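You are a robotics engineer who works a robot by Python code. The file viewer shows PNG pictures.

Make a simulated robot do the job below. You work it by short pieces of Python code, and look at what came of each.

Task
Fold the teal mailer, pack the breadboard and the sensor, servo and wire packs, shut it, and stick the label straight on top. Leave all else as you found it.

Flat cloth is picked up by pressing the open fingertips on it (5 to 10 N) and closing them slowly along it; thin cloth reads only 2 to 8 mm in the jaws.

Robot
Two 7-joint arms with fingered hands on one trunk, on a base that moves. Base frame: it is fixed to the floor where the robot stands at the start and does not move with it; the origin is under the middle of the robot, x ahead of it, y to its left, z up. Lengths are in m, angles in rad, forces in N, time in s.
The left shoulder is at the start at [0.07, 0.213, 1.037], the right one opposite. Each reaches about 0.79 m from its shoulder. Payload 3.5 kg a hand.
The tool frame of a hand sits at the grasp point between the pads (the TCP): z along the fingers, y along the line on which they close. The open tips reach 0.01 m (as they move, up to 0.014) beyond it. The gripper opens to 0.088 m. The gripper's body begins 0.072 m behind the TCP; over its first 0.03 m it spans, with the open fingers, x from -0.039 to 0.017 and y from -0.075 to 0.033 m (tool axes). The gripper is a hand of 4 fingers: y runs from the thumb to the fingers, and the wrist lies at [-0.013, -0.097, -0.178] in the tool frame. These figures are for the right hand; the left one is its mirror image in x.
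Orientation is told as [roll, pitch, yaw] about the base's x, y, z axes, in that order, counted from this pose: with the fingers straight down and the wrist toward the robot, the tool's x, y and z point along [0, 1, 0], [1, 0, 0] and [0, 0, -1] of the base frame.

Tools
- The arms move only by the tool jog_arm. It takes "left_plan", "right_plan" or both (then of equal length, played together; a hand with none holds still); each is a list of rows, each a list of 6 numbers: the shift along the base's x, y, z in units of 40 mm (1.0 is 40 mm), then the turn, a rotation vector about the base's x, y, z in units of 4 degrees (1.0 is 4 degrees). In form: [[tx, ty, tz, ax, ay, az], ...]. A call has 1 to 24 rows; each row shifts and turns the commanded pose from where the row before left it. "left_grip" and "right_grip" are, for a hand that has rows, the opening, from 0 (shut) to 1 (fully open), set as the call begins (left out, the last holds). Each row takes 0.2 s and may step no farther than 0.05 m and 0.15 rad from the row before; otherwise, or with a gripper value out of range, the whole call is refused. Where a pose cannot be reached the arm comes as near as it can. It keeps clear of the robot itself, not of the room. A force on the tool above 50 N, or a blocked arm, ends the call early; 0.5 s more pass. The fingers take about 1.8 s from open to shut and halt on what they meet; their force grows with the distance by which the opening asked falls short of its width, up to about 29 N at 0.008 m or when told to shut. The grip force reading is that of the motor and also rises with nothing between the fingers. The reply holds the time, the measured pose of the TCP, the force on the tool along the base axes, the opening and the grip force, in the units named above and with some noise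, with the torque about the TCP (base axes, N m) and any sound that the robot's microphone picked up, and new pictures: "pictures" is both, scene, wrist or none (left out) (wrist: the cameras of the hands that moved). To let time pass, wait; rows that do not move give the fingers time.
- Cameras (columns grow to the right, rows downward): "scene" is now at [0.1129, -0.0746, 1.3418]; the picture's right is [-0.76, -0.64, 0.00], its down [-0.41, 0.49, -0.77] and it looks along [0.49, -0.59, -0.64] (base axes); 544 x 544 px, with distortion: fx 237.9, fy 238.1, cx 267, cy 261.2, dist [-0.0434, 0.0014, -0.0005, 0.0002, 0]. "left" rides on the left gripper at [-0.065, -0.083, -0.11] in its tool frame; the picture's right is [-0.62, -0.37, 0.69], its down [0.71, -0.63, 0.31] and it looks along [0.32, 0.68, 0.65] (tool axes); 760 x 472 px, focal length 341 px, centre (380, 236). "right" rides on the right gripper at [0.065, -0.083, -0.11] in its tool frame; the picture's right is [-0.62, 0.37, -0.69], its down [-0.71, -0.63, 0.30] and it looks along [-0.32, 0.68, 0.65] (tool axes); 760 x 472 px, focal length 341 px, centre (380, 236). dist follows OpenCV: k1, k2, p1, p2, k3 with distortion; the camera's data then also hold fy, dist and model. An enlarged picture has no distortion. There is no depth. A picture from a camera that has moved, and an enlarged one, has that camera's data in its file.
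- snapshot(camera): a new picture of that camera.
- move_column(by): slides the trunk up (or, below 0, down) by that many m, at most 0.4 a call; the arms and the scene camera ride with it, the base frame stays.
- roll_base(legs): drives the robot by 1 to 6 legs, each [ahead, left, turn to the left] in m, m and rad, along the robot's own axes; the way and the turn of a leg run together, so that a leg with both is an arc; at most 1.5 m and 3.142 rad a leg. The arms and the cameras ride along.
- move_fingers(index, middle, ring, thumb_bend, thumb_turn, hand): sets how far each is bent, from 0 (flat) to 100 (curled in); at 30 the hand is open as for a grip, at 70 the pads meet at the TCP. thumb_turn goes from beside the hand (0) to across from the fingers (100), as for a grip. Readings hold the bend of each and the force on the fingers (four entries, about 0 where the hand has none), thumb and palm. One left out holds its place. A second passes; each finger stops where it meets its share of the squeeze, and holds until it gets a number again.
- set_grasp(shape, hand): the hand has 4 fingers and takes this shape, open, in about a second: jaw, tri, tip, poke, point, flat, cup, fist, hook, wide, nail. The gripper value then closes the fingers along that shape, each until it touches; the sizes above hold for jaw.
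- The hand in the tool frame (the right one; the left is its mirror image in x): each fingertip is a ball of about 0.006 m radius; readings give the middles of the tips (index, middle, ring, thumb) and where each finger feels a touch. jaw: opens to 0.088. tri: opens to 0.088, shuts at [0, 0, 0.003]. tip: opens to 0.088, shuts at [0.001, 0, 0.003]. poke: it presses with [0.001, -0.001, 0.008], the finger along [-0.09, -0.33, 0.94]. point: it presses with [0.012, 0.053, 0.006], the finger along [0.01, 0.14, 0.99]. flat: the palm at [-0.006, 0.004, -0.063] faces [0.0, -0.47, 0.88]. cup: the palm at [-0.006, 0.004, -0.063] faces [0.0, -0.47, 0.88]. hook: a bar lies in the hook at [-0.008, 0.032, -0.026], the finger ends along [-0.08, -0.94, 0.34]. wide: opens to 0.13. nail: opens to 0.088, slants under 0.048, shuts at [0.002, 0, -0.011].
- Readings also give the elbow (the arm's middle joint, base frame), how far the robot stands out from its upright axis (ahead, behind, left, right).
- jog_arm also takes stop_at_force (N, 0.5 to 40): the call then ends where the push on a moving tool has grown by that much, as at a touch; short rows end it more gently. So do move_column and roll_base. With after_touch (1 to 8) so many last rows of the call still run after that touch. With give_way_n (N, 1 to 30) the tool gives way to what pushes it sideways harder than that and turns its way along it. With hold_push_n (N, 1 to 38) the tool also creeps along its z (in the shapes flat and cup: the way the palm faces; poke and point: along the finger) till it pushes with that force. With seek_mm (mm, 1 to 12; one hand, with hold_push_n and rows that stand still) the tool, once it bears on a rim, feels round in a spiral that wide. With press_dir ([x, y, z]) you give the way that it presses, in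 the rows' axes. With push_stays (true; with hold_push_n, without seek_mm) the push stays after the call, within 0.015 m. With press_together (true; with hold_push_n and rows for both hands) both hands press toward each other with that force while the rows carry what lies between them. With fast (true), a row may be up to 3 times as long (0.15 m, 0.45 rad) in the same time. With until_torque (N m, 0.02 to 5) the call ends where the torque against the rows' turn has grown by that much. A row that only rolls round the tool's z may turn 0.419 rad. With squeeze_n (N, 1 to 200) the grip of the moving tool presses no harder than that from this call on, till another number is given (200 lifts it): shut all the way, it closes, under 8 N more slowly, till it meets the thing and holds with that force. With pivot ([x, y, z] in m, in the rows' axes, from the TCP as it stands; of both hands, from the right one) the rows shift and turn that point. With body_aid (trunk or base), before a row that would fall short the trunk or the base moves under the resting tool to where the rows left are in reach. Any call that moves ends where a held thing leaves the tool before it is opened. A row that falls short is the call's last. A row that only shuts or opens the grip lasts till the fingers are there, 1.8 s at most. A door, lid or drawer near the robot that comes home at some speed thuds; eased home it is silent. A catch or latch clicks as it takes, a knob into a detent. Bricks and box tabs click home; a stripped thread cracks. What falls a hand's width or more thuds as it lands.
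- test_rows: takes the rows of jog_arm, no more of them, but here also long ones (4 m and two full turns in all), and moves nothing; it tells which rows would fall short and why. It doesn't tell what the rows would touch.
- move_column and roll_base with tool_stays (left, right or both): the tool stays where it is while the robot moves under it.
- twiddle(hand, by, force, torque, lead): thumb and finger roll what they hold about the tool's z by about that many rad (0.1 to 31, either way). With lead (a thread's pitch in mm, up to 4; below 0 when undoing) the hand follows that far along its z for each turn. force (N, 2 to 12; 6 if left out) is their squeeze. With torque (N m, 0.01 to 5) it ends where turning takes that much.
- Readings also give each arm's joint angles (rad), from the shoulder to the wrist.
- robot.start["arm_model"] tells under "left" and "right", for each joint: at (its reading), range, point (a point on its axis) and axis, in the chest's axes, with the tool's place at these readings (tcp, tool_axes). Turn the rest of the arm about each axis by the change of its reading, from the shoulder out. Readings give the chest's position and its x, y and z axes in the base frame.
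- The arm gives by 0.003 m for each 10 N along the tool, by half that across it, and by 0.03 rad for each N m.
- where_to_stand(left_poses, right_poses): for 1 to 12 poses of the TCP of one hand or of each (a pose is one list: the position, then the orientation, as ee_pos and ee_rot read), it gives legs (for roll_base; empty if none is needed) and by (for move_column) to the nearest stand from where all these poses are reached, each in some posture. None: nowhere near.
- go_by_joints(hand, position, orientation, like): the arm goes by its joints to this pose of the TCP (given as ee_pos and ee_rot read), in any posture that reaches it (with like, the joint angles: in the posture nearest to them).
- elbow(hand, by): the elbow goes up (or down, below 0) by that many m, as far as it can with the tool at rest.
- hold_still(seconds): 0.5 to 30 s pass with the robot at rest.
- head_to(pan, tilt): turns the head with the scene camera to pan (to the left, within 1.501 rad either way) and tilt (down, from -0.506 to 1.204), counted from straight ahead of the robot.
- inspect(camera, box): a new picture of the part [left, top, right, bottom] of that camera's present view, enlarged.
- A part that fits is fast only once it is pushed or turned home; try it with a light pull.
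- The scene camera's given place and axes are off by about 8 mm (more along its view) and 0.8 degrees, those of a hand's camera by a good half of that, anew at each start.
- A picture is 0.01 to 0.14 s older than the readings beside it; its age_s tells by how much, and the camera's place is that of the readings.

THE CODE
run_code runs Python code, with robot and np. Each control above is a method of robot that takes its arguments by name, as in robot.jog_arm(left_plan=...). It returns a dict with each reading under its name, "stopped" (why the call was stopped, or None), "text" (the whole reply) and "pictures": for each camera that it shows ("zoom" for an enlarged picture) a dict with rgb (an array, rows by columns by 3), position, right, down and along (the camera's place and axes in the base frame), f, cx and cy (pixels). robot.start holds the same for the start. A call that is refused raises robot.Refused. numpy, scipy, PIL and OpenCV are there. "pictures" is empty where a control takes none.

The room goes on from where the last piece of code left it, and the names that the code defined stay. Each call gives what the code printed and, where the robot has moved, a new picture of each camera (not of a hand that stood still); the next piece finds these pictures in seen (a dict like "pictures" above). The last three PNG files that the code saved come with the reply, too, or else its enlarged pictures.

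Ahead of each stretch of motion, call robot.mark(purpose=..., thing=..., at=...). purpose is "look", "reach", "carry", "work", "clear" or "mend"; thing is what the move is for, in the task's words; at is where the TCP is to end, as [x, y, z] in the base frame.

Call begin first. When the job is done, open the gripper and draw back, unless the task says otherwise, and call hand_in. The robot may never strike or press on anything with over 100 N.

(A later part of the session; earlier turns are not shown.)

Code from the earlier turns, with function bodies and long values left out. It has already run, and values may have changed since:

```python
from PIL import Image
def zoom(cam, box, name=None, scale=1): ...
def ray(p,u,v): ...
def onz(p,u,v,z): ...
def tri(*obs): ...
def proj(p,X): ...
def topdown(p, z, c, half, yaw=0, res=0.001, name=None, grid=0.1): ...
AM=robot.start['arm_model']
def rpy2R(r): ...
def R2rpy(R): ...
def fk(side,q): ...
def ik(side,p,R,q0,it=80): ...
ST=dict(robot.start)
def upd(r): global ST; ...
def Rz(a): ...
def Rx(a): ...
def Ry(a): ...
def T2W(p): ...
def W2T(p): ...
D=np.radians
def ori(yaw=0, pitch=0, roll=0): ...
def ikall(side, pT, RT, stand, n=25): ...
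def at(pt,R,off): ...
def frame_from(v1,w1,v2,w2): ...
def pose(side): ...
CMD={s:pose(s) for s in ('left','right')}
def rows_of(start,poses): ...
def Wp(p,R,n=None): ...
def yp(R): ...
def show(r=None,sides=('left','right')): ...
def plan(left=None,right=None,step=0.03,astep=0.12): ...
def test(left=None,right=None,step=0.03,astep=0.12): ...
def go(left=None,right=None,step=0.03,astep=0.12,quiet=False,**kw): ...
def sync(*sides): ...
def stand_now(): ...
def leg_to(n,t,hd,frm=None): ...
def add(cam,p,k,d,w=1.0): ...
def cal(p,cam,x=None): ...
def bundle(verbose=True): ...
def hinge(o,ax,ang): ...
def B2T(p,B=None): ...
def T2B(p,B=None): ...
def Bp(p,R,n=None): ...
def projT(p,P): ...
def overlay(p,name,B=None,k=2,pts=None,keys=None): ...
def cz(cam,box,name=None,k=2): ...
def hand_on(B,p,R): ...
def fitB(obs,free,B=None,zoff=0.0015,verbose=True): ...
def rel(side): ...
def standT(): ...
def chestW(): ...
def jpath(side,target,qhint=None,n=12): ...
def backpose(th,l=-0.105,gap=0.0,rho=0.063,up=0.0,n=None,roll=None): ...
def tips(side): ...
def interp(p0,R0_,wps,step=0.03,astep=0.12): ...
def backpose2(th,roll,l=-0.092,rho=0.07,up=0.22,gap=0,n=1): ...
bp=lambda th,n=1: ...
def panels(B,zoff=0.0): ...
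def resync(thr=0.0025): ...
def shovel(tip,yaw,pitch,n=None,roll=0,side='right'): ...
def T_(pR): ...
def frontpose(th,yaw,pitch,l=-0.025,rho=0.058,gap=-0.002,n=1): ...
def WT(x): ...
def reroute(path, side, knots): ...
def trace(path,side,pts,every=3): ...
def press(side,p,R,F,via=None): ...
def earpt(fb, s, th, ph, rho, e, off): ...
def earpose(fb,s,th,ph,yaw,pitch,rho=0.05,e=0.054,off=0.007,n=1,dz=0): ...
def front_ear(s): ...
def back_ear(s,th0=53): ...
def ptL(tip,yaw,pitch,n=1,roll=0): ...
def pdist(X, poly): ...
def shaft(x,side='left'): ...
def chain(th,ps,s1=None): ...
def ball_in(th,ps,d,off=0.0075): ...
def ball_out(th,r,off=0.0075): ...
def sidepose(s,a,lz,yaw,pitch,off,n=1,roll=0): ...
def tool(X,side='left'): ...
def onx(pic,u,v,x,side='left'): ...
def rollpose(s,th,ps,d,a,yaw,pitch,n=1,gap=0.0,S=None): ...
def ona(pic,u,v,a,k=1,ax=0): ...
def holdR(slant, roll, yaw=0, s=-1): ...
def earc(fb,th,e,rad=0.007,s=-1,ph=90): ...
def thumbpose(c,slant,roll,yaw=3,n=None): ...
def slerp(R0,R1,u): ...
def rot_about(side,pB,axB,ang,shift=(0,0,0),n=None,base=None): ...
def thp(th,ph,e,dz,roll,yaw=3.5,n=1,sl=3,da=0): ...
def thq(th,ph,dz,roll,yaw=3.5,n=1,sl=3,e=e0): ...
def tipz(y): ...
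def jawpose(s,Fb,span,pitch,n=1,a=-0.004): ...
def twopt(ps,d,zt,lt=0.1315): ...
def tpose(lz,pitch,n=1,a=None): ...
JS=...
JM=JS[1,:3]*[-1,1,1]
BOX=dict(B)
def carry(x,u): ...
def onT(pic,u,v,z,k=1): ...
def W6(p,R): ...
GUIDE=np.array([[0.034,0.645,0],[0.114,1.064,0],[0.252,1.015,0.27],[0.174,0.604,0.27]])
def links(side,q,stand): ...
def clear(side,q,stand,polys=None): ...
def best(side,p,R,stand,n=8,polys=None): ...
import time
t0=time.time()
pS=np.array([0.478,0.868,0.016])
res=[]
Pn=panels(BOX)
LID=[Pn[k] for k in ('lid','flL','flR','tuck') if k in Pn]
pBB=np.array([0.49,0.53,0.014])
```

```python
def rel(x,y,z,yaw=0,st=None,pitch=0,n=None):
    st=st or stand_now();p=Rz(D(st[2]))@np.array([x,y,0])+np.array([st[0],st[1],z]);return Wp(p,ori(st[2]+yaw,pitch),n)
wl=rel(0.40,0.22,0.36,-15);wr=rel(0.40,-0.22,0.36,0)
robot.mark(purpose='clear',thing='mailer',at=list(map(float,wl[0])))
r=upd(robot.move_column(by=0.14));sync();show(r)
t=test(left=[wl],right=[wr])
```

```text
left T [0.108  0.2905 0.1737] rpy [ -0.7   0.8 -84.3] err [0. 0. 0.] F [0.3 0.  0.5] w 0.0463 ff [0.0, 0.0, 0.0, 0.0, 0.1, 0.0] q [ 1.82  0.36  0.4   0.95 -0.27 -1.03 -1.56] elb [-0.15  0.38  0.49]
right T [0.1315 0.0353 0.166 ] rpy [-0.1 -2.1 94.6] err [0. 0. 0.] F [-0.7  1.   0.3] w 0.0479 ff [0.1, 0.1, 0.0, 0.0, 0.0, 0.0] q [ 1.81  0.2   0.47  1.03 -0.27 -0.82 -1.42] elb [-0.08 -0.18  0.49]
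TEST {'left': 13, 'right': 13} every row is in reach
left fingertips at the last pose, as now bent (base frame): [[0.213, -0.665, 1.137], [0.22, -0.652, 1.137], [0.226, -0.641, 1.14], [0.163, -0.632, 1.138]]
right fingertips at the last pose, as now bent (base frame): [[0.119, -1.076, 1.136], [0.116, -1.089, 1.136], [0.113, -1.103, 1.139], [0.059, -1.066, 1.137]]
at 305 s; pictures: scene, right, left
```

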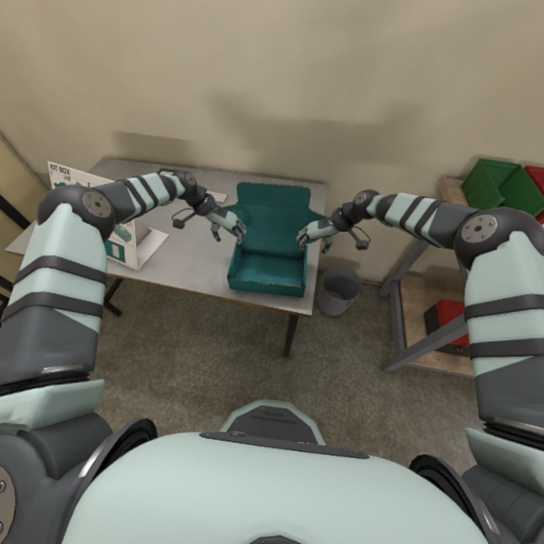

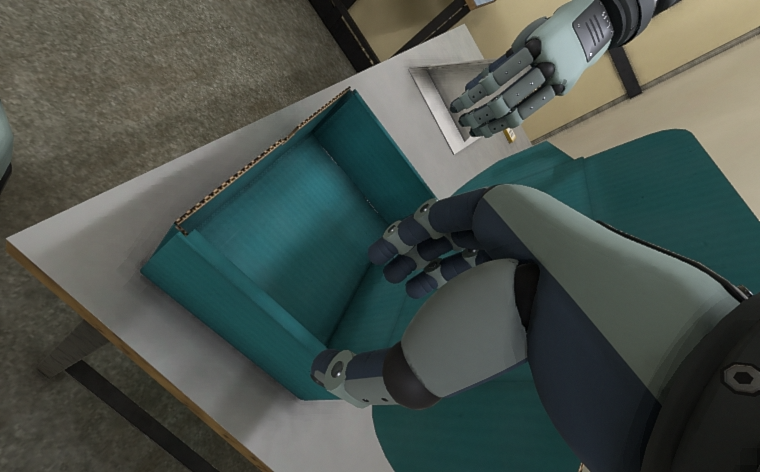

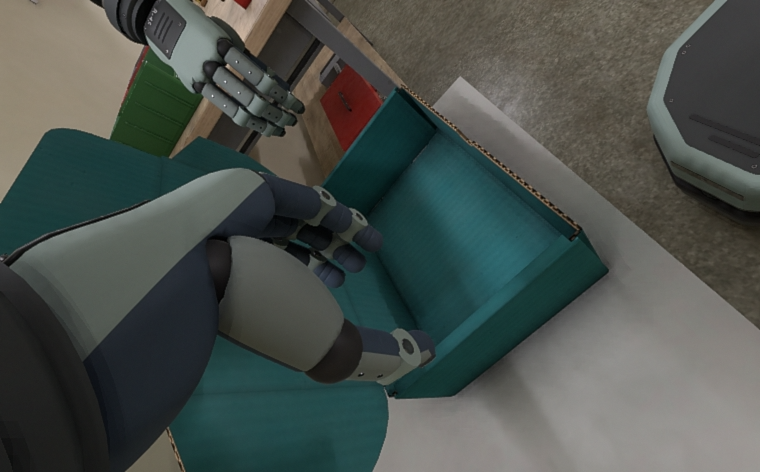

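```python
go(left=[wl],right=[wr],step=0.04,astep=0.14,right_grip=1.0)
upd(robot.set_grasp(shape='jaw',hand='left'))
robot.mark(purpose='look',thing='sensor pack',at=list(map(float,wl[0])))
r=upd(robot.head_to(pan=0.95,tilt=0.7));s=r['pictures']['scene']
Image.fromarray(s['rgb']).resize((1088,1088),Image.LANCZOS).save('s.png');show(r)
```

```text
left T [-0.0923  0.2999  0.3592] rpy [ 0.1  0.1 -8.5] err [-2.1 -2.7 -0.8] F [ 0.1  0.  -0.3] w 0.0463 ff [0.0, 0.0, 0.0, 0.1, 0.0, 0.1] q [ 2.96  0.92  0.61  2.43  0.91 -0.09 -0.46] elb [-0.39  0.49  0.63]
right T [-0.0426 -0.1347  0.3596] rpy [-0.1 -0.1  6.5] err [-0.1  0.2 -0.4] F [-0.7 -0.5 -0.8] w 0.086 ff [0.1, 0.1, 0.1, 0.0, 0.0, 0.0] q [ 2.96  0.77  0.61  2.46  0.94 -0.04 -0.12] elb [-0.29 -0.35  0.66]
  + left joints allow a turn about the tool's z of [3.142, -4.014]
  + right joints allow a turn about the tool's z of [3.84, -3.491]
left T [-0.0923  0.3     0.3593] rpy [ 0.1  0.1 -8.5] err [-2.  -2.5 -0.7] F [ 0.   0.8 -0.8] w 0.0819 ff [0.1, 0.1, 0.1, 0.0, 0.0, 0.0] q [ 2.96  0.92  0.61  2.43  0.91 -0.09 -0.46] elb [-0.39  0.49  0.63]
right T [-0.0427 -0.1346  0.3596] rpy [-0.1 -0.1  6.5] err [-0.2  0.2 -0.4] F [-0.8  0.  -0.2] w 0.086 ff [0.0, 0.0, 0.0, 0.0, 0.0, 0.0] q [ 2.96  0.77  0.61  2.46  0.94 -0.04 -0.12] elb [-0.29 -0.35  0.66]
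at 311 s; pictures: scene, right, left, s.png
```

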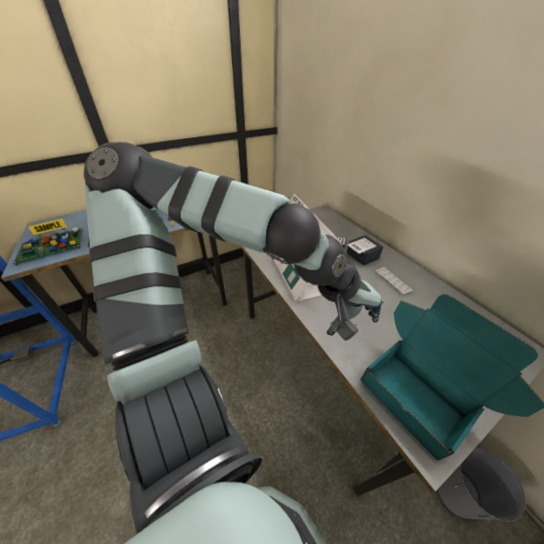

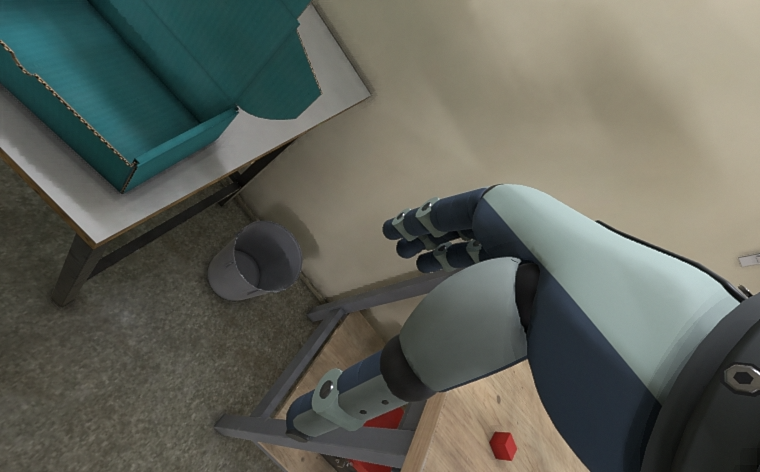

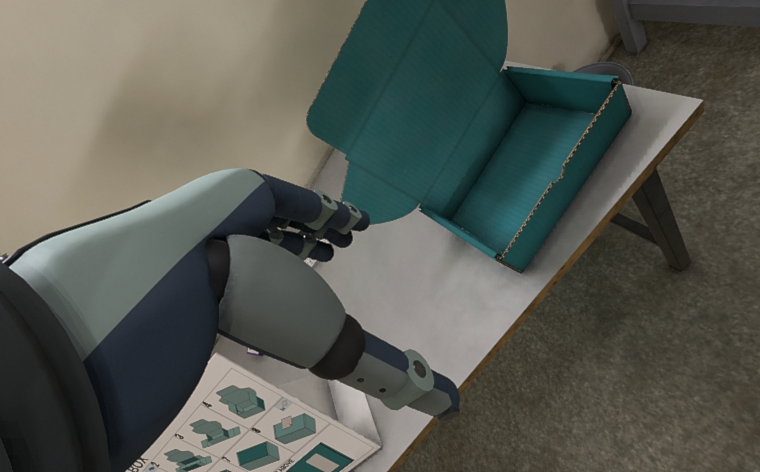

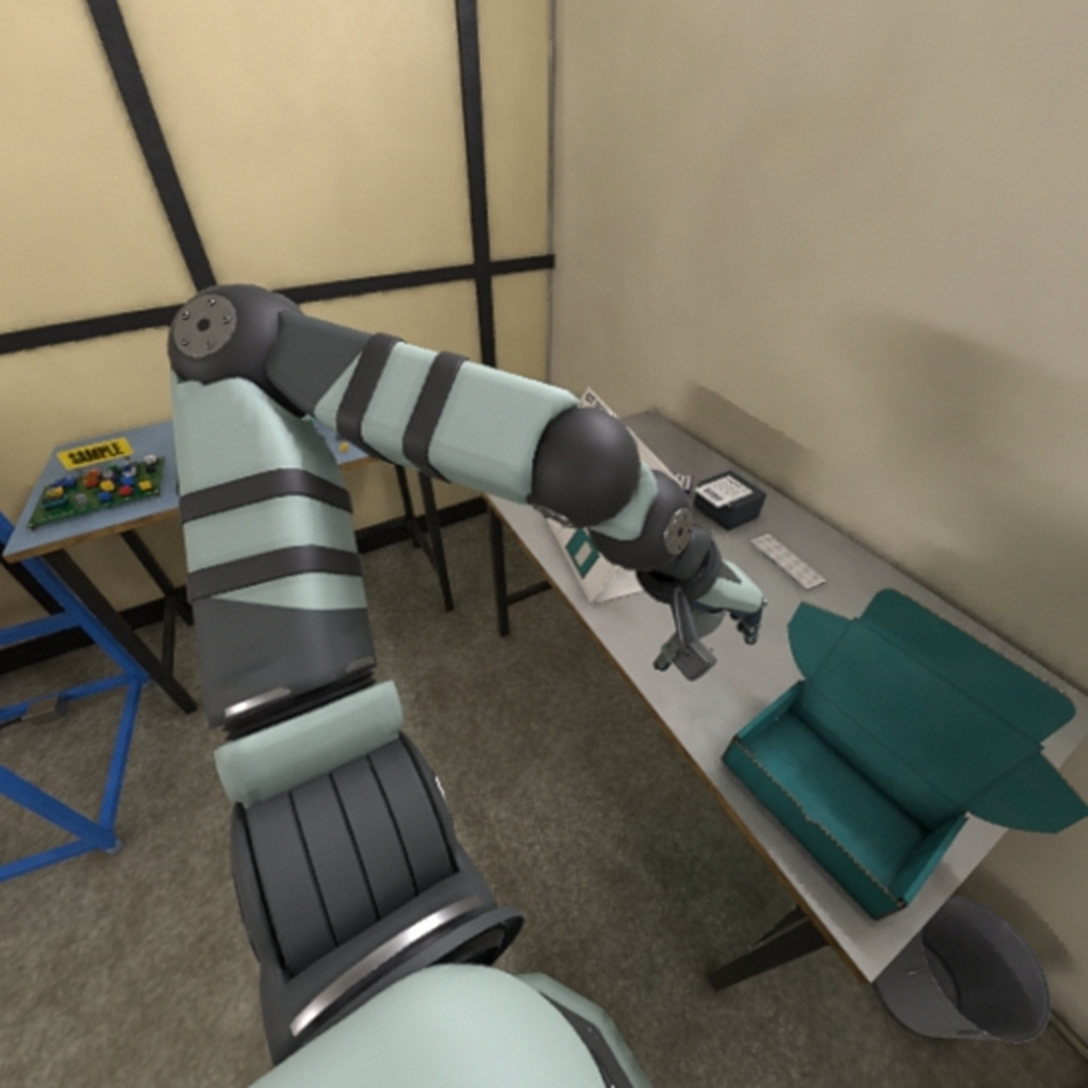

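```python
sc=cal(s,'scene')
for nm,(u,v) in dict(own=(503,634),leg1=(449,610),leg2=(192,711),bl1=(113,848),bl2=(143,682),bl3=(0,878),ownR=(716,988)).items(): print(nm,np.round(onT(sc,u,v,-0.7795,2),3))
for z in (-0.05,0.0): print([np.round(onT(sc,u,v,z,2),3) for u,v in ((5,556),(370,457),(56,448))])
zb=cz('scene',[330,215,430,315],'zb.png',2)
```

```text
own [ 0.068  1.207 -0.779]
leg1 [-0.076  1.422 -0.779]
leg2 [-1.031  1.42  -0.779]
bl1 [-1.244  1.051 -0.779]
bl2 [-1.2    1.634 -0.779]
bl3 [-1.54   1.104 -0.779]
ownR [ 0.059  0.037 -0.779]
[array([-1.167,  1.51 , -0.05 ]), array([-0.215,  1.508, -0.05 ]), array([-1.168,  2.12 , -0.05 ])]
[array([-1.116,  1.424,  0.   ]), array([-0.224,  1.422,  0.   ]), array([-1.117,  1.995, -0.   ])]
at 313 s; pictures: zb.png
```

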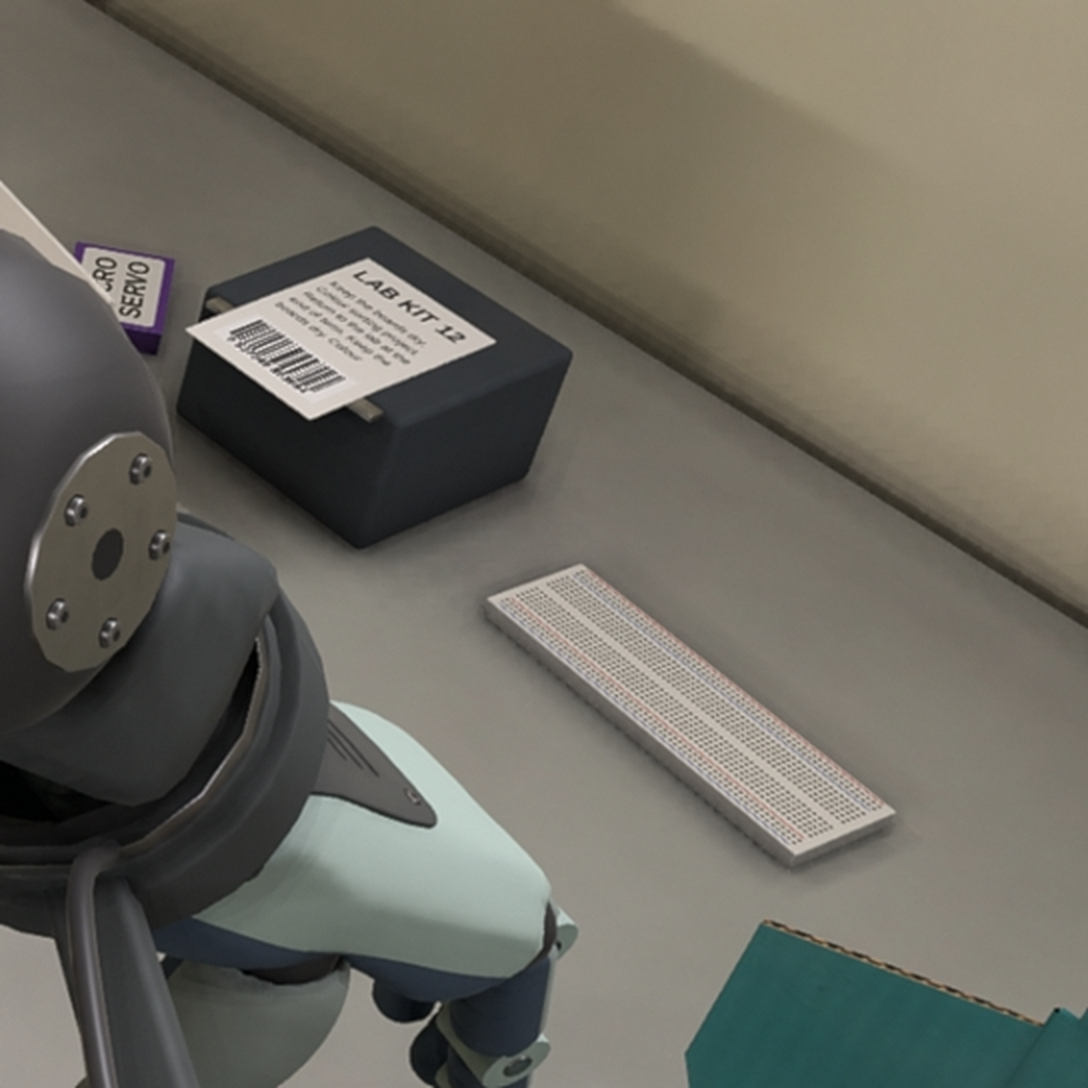

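```python
print('bb',[np.round(onT(zb,u,v,0.0095,2),4) for u,v in ((485,600),(582,564),(897,812),(793,857))], np.round(onT(zb,793,868,0,2),4))
print('disp foot',[np.round(onT(zb,u,v,0,2),4) for u,v in ((177,408),(360,548),(526,478))])
for z in (0.06,0.07,0.08): print(z,'top',[np.round(onT(zb,u,v,z,2),4) for u,v in ((206,290),(395,430),(573,352),(376,226))],'\n   label',[np.round(onT(zb,u,v,z,2),4) for u,v in ((186,329),(311,419),(496,342),(368,258))])
print('servo',[np.round(onT(zb,u,v,0.02,2),4) for u,v in ((78,241),(174,259),(161,336))],np.round(onT(zb,157,353,0,2),4))
for st in [(-0.26,t,h,0.45) for t in (0.95,1.05) for h in (-20,-35,-50)]:
    print(st,[best('left',[0.34,1.03,0.018],ori(y),st,5)[-1:] for y in (-45,-80)])
```

```text
bb [array([0.4602, 0.613 , 0.0095]), array([0.5165, 0.6093, 0.0095]), array([0.5047, 0.445 , 0.0095]), array([0.4478, 0.4489, 0.0095])] [0.4533 0.4491 0.    ]
disp foot [array([0.4492, 0.7897, 0.    ]), array([0.4489, 0.6713, 0.    ]), array([0.5545, 0.6705, 0.    ])]
0.06 top [array([0.46  , 0.7997, 0.06  ]), array([0.4566, 0.6788, 0.06  ]), array([0.5719, 0.6815, 0.06  ]), array([0.5716, 0.8005, 0.06  ])] 
   label [array([0.4295, 0.7805, 0.06  ]), array([0.4301, 0.7024, 0.06  ]), array([0.5472, 0.7039, 0.06  ]), array([0.5473, 0.7822, 0.06  ])]
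0.07 top [array([0.448, 0.79 , 0.07 ]), array([0.4447, 0.6709, 0.07  ]), array([0.5583, 0.6735, 0.07  ]), array([0.558 , 0.7908, 0.07  ])] 
   label [array([0.4179, 0.7711, 0.07  ]), array([0.4185, 0.6942, 0.07  ]), array([0.5339, 0.6956, 0.07  ]), array([0.534 , 0.7728, 0.07  ])]
0.08 top [array([0.4359, 0.7803, 0.08  ]), array([0.4327, 0.663 , 0.08  ]), array([0.5446, 0.6655, 0.08  ]), array([0.5443, 0.7811, 0.08  ])] 
   label [array([0.4063, 0.7616, 0.08  ]), array([0.4069, 0.6859, 0.08  ]), array([0.5206, 0.6874, 0.08  ]), array([0.5207, 0.7633, 0.08  ])]
servo [array([0.4816, 0.9032, 0.02  ]), array([0.5134, 0.8669, 0.02  ]), array([0.461 , 0.8196, 0.02  ])] [0.472  0.8285 0.    ]
(-0.26, 0.95, -20, 0.45) [[(np.float64(0.029), 1.05, 1.46, [0.16, 1.21, 0.44])], [(np.float64(0.074), 1.06, 1.16, [0.16, 1.21, 0.42])]]
(-0.26, 0.95, -35, 0.45) [[(np.float64(0.029), 0.86, 1.65, [0.18, 1.22, 0.45])], [(np.float64(0.074), 1.13, 1.38, [0.19, 1.2, 0.44])]]
(-0.26, 0.95, -50, 0.45) [[(np.float64(0.029), 0.62, 1.73, [0.12, 1.27, 0.38])], [(np.float64(0.074), 0.53, 1.44, [0.14, 1.25, 0.36])]]
(-0.26, 1.05, -20, 0.45) [[(np.float64(0.029), 0.82, 1.38, [0.17, 1.24, 0.44])], [(np.float64(0.074), 0.83, 1.09, [0.17, 1.24, 0.41])]]
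(-0.26, 1.05, -35, 0.45) [[(np.float64(0.029), 0.9, 1.62, [0.21, 1.24, 0.45])], [(np.float64(0.074), 1.15, 1.37, [0.21, 1.23, 0.44])]]
(-0.26, 1.05, -50, 0.45) [[(np.float64(0.029), 0.75, 1.76, [0.2, 1.29, 0.41])], [(np.float64(0.074), 0.98, 1.54, [0.2, 1.28, 0.41])]]
at 313 s; pictures: none, as the robot has not moved
```

```python
SS=(-0.28,1.02,-30)
robot.mark(purpose='reach',thing='sensor pack',at=list(map(float,T2W([0.34,1.03,0.018]))))
r=upd(robot.roll_base(legs=[leg_to(*SS)]));sync();show(r);print(standT())
s=r['pictures']['scene'];Image.fromarray(s['rgb']).resize((1088,1088),Image.LANCZOS).save('s.png')
```

```text
left T [0.1644 1.0223 0.36  ] rpy [  0.3   0.2 -43.4] err [0. 0. 0.] F [-0.7 -0.  -0.3] w 0.0819 ff [0.0, 0.0, 0.0, 0.1, 0.0, 0.0] q [ 2.96  0.92  0.61  2.43  0.91 -0.09 -0.46] elb [0.03 1.35 0.63]
right T [-0.0458  0.6378  0.3594] rpy [  0.   -0.1 -28.5] err [0. 0. 0.] F [-0.2  0.  -0.5] w 0.086 ff [0.0, 0.1, 0.0, 0.0, 0.0, 0.0] q [ 2.96  0.77  0.61  2.46  0.94 -0.04 -0.12] elb [-0.37  0.6   0.66]
(np.float64(-0.2902193959161523), np.float64(1.0225396507789164), np.float64(-28.886821027093806), np.float64(0.4462))
at 319 s; pictures: scene, right, left, s.png
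```

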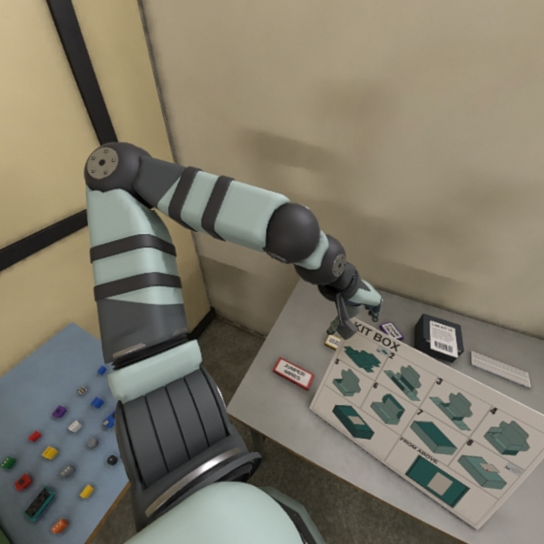

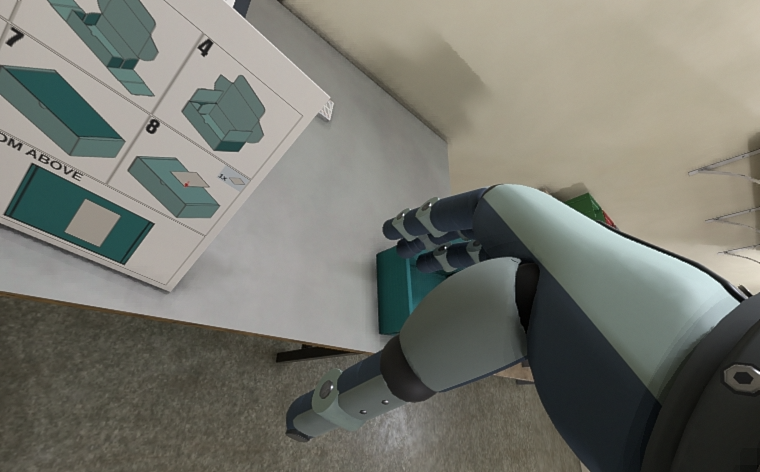

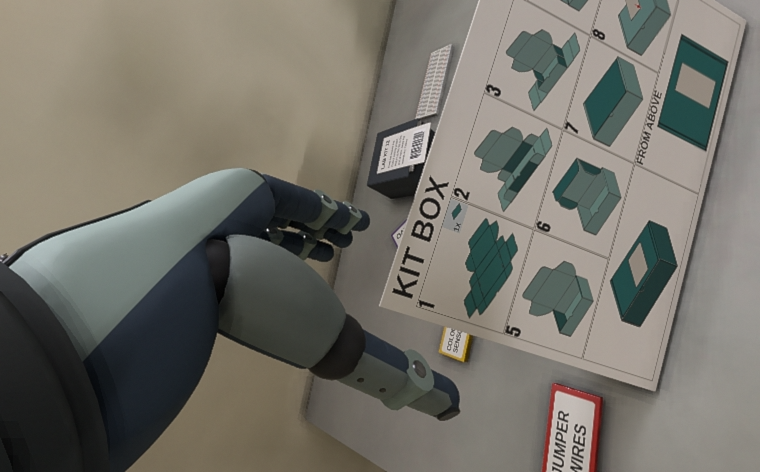

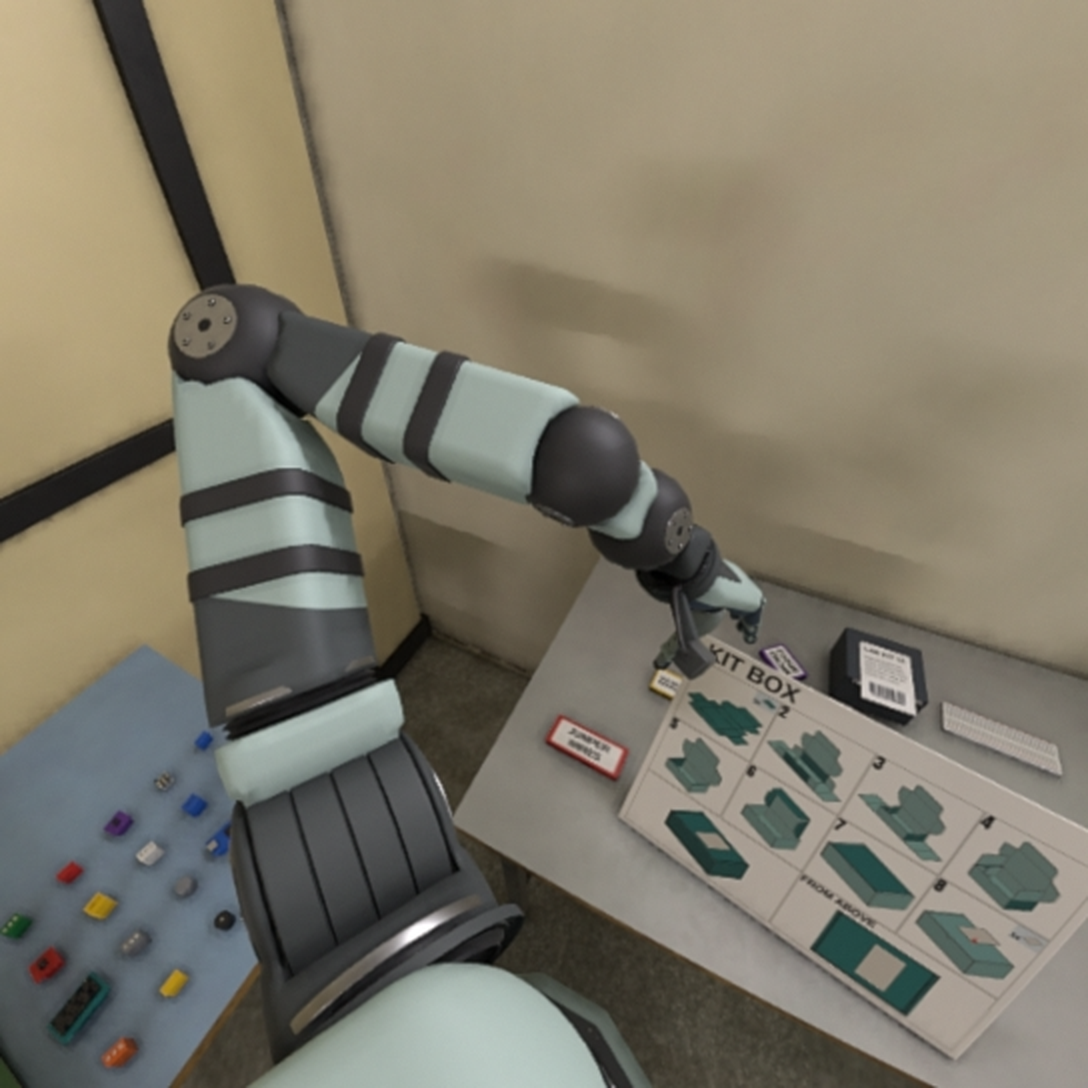

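```python
z1=cz('scene',[260,305,410,415],'z1.png',2)
z2=cz('left',[370,280,670,472],'z2.png',1.5)
z3=cz('left',[600,0,760,200],'z3.png',1)
print(z1['rgb'].shape,z2['rgb'].shape)
```

```text
(544, 544, 3) (472, 760, 3)
at 323 s; pictures: z1.png, z2.png, z3.png
```

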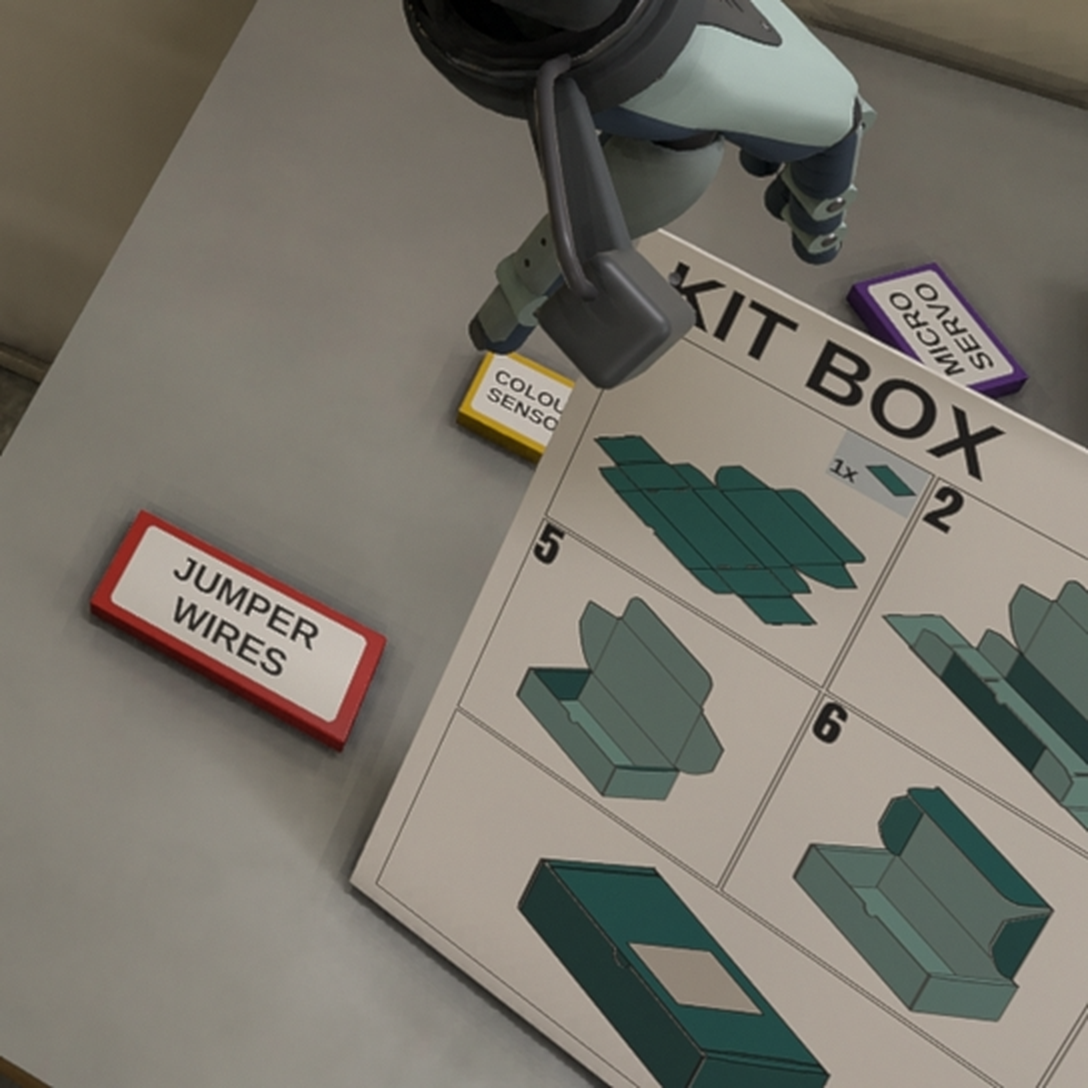

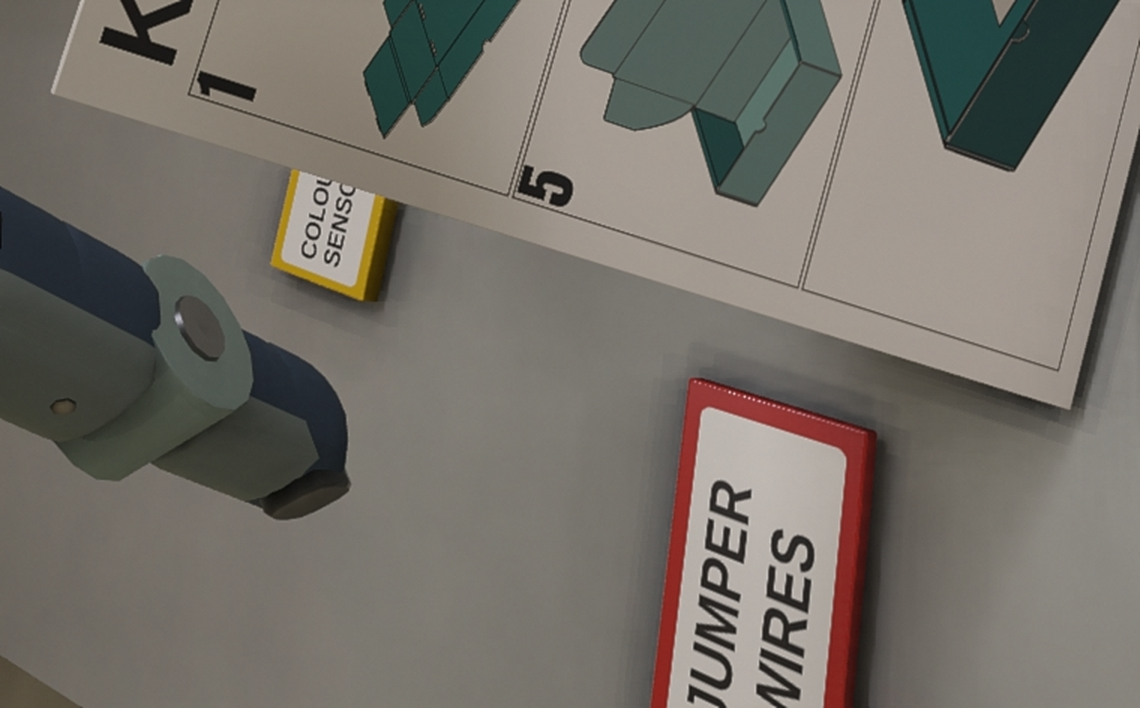

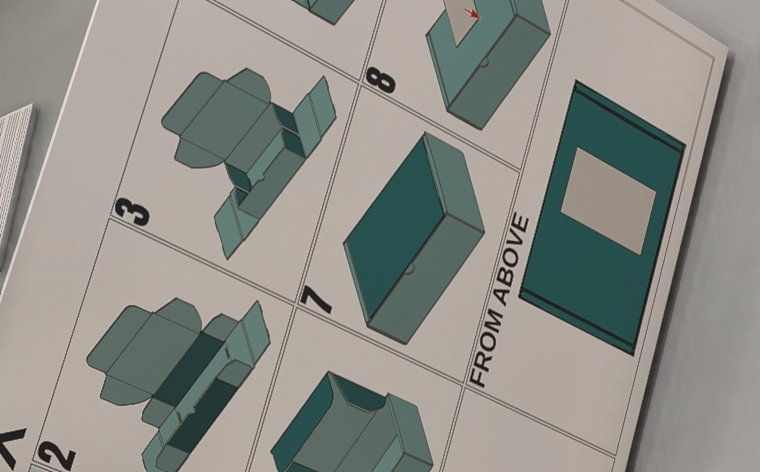

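```python
def triT(*o):
    X,e=tri(*[(p,u/k,v/k) for p,k,u,v in o]);return np.round(W2T(X),4),np.round(e,4)
print('sens bottom',onT(z1,457,421,0,2),onT(z2,377,301,0,1.5))
for z in (0.012,0.016,0.02): print(z,'sens top',np.round([onT(z1,458,407,z,2),onT(z1,540,451,z,2),onT(z2,362,300,z,1.5),onT(z2,272,264,z,1.5),onT(z2,386,198,z,1.5),onT(z2,291,171,z,1.5)],4).tolist())
print('wires bottom',onT(z1,91,612,0,2),onT(z1,341,751,0,2),onT(z2,877,431,0,1.5))
for z in (0.010,0.014): print(z,'wires',np.round([onT(z1,u,v,z,2) for u,v in ((90,598),(141,510),(387,636),(342,743))]+[onT(z2,691,379,z,1.5),onT(z2,864,433,z,1.5)],4).tolist())
print('guide',triT((z1,2,350,884),(z2,1.5,1071,409)),onT(z1,350,884,0,2),onT(z2,1071,409,0,1.5),onT(z2,53,92,0.27,1.5))
for z in (0.02,): print(z,'servo',np.round([onT(z1,u,v,z,2) for u,v in ((851,285),(934,263),(1027,377))],4).tolist(),onT(z1,1024,389,0,2),onT(z1,847,299,0,2))
```

```text
sens bottom [0.3293 1.068  0.    ] [0.3269 1.0681 0.    ]
0.012 sens top [[0.329, 1.0693, 0.012], [0.3238, 1.0281, 0.012], [0.3265, 1.0683, 0.012], [0.3699, 1.0634, 0.012], [0.3216, 1.0286, 0.012], [0.3671, 1.025, 0.012]]
0.016 sens top [[0.3264, 1.0692, 0.016], [0.3212, 1.0282, 0.016], [0.3241, 1.068, 0.016], [0.3671, 1.0631, 0.016], [0.3193, 1.0287, 0.016], [0.3644, 1.0251, 0.016]]
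0.02 sens top [[0.3238, 1.069, 0.02], [0.3186, 1.0283, 0.02], [0.3217, 1.0677, 0.02], [0.3644, 1.0629, 0.02], [0.317, 1.0287, 0.02], [0.3617, 1.0251, 0.02]]
wires bottom [0.1651 1.188  0.    ] [0.1593 1.0689 0.    ] [0.1574 1.0688 0.    ]
0.01 wires [[0.1663, 1.1891, 0.01], [0.2138, 1.1857, 0.01], [0.2089, 1.0662, 0.01], [0.1583, 1.0693, 0.01], [0.2066, 1.0667, 0.01], [0.1584, 1.0695, 0.01]]
0.014 wires [[0.1645, 1.1883, 0.014], [0.2118, 1.1849, 0.014], [0.207, 1.066, 0.014], [0.1566, 1.0691, 0.014], [0.2053, 1.0665, 0.014], [0.1575, 1.0692, 0.014]]
guide (array([0.1109, 1.0497, 0.0076]), array([0.0003, 0.0003])) [0.1136 1.0495 0.    ] [0.1119 1.0502 0.    ] [0.2562 1.0226 0.27  ]
0.02 servo [[0.4802, 0.9089, 0.02], [0.5133, 0.8722, 0.02], [0.4624, 0.8263, 0.02]] [0.4714 0.8213 0.    ] [0.4876 0.906  0.    ]
at 323 s; pictures: none, as the robot has not moved
```

```python
GUIDE[1]=[0.112,1.05,0]
w=[Wp([0.30,1.06,0.345],ori(-72)),Wp([0.348,1.055,0.27],ori(-90)),Wp([0.346,1.038,0.10],ori(-96.5))]
t=test(left=w+[Wp([0.346,1.036,0.016],ori(-96.5))],step=0.04)
if 'every row' in t['text']:
    robot.mark(purpose='reach',thing='sensor pack',at=list(map(float,T2W([0.346,1.036,0.016]))))
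    go(left=w,step=0.04,left_grip=1.0)
    print(clear('left',ST['left_joint angles'],standT()))
    z2=cz('left',[280,150,600,400],'z2.png',1.5)
```

```text
TEST {'left': 16} every row is in reach
left fingertips at the last pose, as now bent (base frame): [[0.825, -0.142, 0.793], [0.837, -0.152, 0.793], [0.849, -0.157, 0.796], [0.872, -0.058, 0.795]]
left T [0.3468 1.0396 0.099 ] rpy [ -0.2  -0.2 -96.7] err [ 0.8  1.6 -1. ] F [ 0.7 -0.6 -0.7] w 0.0819 ff [0.0, 0.0, 0.0, 0.1, 0.0, 0.0] q [ 1.71  0.8   0.67  1.15  0.19 -0.74 -1.94] elb [0.16 1.25 0.46]
  + left joints allow a turn about the tool's z of [0.873, -2.967]
0.09546441899853839
at 329 s; pictures: scene, left, z2.png
```

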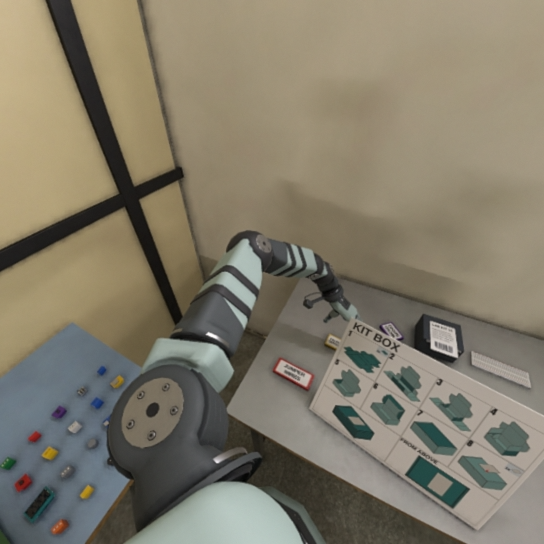

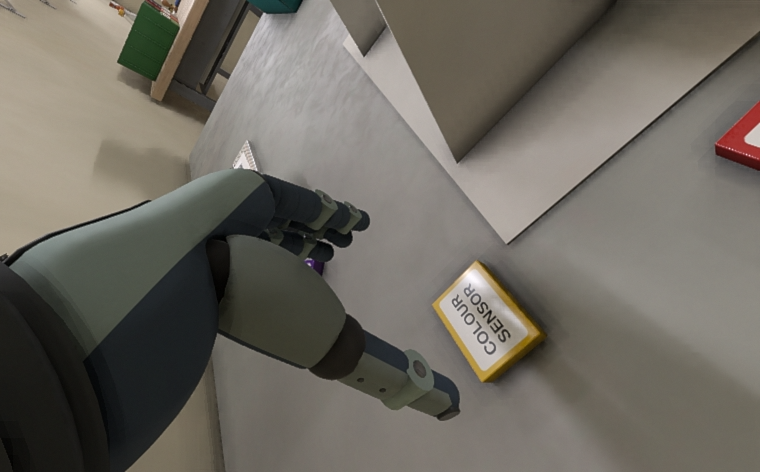

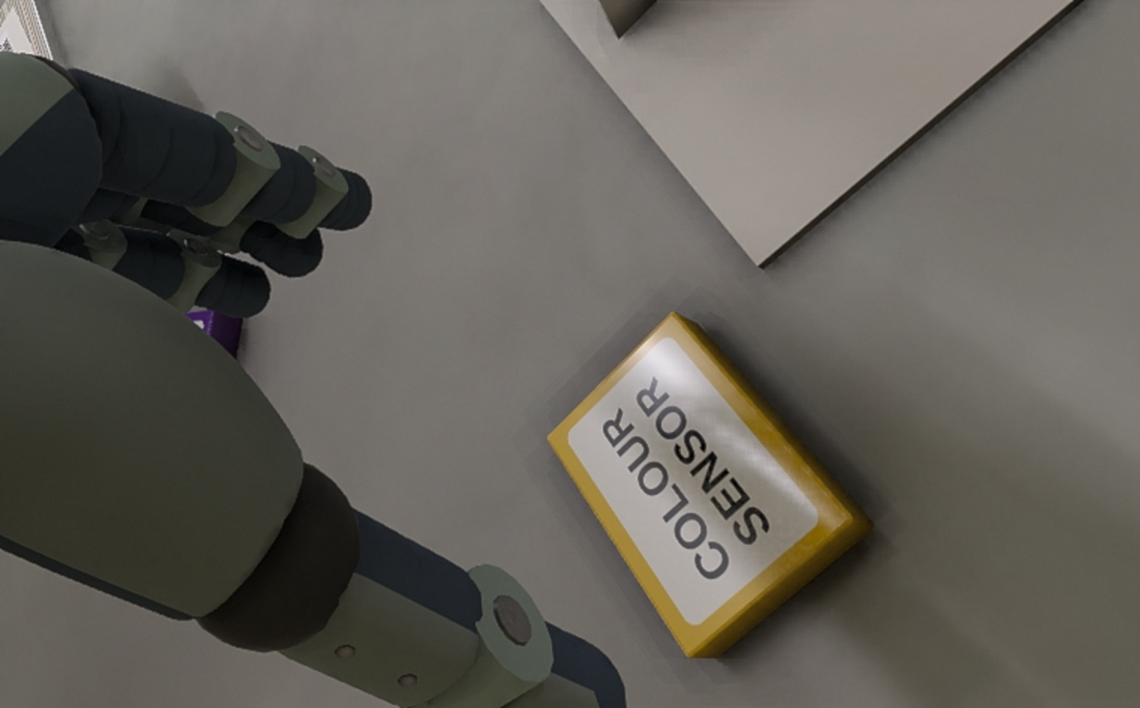

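```python
print('bottom',np.round([onT(z2,u,v,0,1.5) for u,v in ((874,524),(718,657),(697,324))],4).tolist())
for z in (0.010,0.012,0.015):
    C=np.array([onT(z2,u,v,z,1.5) for u,v in ((854,518),(689,657),(547,438),(674,311))]);print(z,np.round(C,4).tolist(),C.mean(0),np.linalg.norm(C[1]-C[0]),np.linalg.norm(C[2]-C[1]),np.degrees(np.arctan2(*(C[2]-C[1])[[1,0]])))
print('plate corner',onT(z2,762,268,0,1.5))
print(ST['left_fingertips'])
```

```text
bottom [[0.3267, 1.0691, 0.0], [0.3704, 1.0651, 0.0], [0.3207, 1.0102, 0.0]]
0.01 [[0.3269, 1.069, 0.01], [0.3716, 1.0644, 0.01], [0.3655, 1.0047, 0.01], [0.3207, 1.0093, 0.01]] [0.3462 1.0368 0.01  ] 0.04494104822899901 0.06005633237458806 -95.7829186622933
0.012 [[0.3265, 1.0696, 0.012], [0.3708, 1.0651, 0.012], [0.3648, 1.006, 0.012], [0.3204, 1.0106, 0.012]] [0.3456 1.0378 0.012 ] 0.04448792830832778 0.05945081199547481 -95.78291866229321
0.015 [[0.326, 1.0706, 0.015], [0.3696, 1.0662, 0.015], [0.3637, 1.0079, 0.015], [0.32, 1.0125, 0.015]] [0.3448 1.0393 0.015 ] 0.04380824842732118 0.05854253142680508 -95.78291866229324
plate corner [0.3009 1.0138 0.    ]
[[-0.0045, 0.0473, 0.0027], [0.0099, 0.05, 0.0027], [0.023, 0.049, -0.0003], [-0.0004, -0.0498, 0.0004]]
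at 329 s; pictures: none, as the robot has not moved
```

```python
print(JM,JS)
RS=ori(-95.8);pg=at([0.3462,1.0368,0.0],RS,[0.005,0,0]);pg[2]=0.0145
e=W2T(pose('left')[0])-W2T(CMD['left'][0]);pg-=e*np.array([0.7,0.7,1]);print(pg)
go(left=[Wp(pg+[0,0,0.012],RS),Wp(pg,RS,2)],left_grip=0.92)
print([np.round(W2T(pose('left')[0]+pose('left')[1]@np.array(t)),4) for t in ST['left_fingertips']])
```

```text
[-0.009   0.036   0.0027] [[-0.0044  0.036   0.0034  0.006 ]
 [ 0.009   0.036   0.0027  0.006 ]
 [ 0.0225  0.035   0.0002  0.006 ]
 [-0.005   0.04   -0.012   0.008 ]
 [ 0.009   0.043  -0.012   0.0085]
 [-0.0065  0.04   -0.033   0.009 ]
 [ 0.009   0.046  -0.036   0.0095]]
[0.3407 1.0362 0.0155]
left T [0.3427 1.0375 0.0133] rpy [ -0.3  -0.3 -96.2] err [ 2.   1.3 -2.2] F [ 0.3 -0.8 -0.1] w 0.0819 ff [0.1, 0.0, 0.0, 0.1, 0.1, 0.0] q [ 1.41  0.7   0.74  0.91  0.03 -0.75 -1.91] elb [0.16 1.22 0.39]
  + left joints allow a turn about the tool's z of [0.349, -2.793]
[array([0.3333, 0.9955, 0.0097]), array([0.3473, 0.9899, 0.0107]), array([0.3611, 0.989 , 0.0131]), array([0.3472, 1.0832, 0.011 ])]
at 332 s; pictures: scene, left
```

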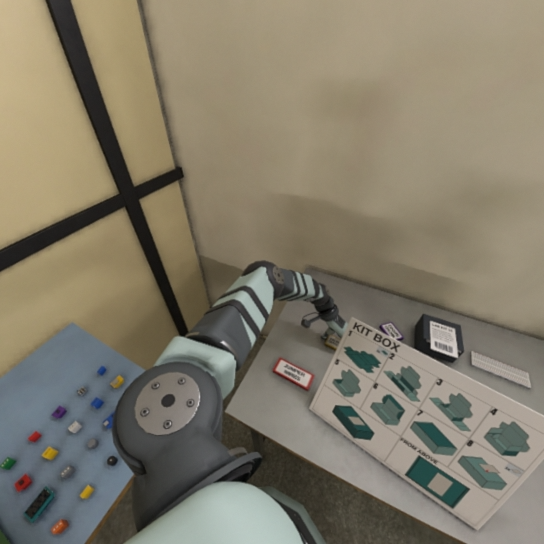

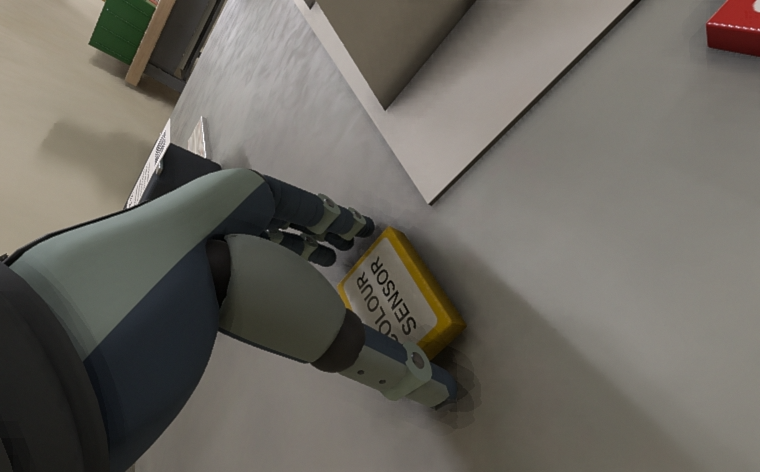

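```python
pg2=pg+[0,-0.0005,-0.0036]
go(left=[Wp(pg2,RS,1)],quiet=True)
r=go(left=[Wp(pg2,RS,1)],left_grip=0.0,squeeze_n=10)
print(ST['left_fingertips'],ST['left_finger_force'])
```

```text
left T [0.3425 1.0361 0.0131] rpy [ -0.2  -0.2 -96.2] err [1.9 0.4 1.2] F [-0.4  0.3  0.5] w 0.0601 ff [1.0, 5.5, 1.5, 0.0, 7.7, 0.1] q [ 1.4   0.7   0.74  0.9   0.02 -0.76 -1.91] elb [0.16 1.22 0.39]
  + left_mean force [-0.03, -0.05, 0.08]
  + left_touch [[-0.0052, 0.033, -0.0007], [0.009, 0.0322, 0.0029], [0.0234, 0.0299, 0.0005], [-0.0008, -0.0268, 0.003]]
  + right_mean force [-0.09, 0.03, -0.11]
  + left joints allow a turn about the tool's z of [0.349, -2.793]
[[-0.0048, 0.0383, 0.0048], [0.0088, 0.0356, 0.003], [0.0223, 0.0356, 0.0003], [-0.0002, -0.0307, 0.0028]] 9.9
at 335 s; pictures: scene, left
```

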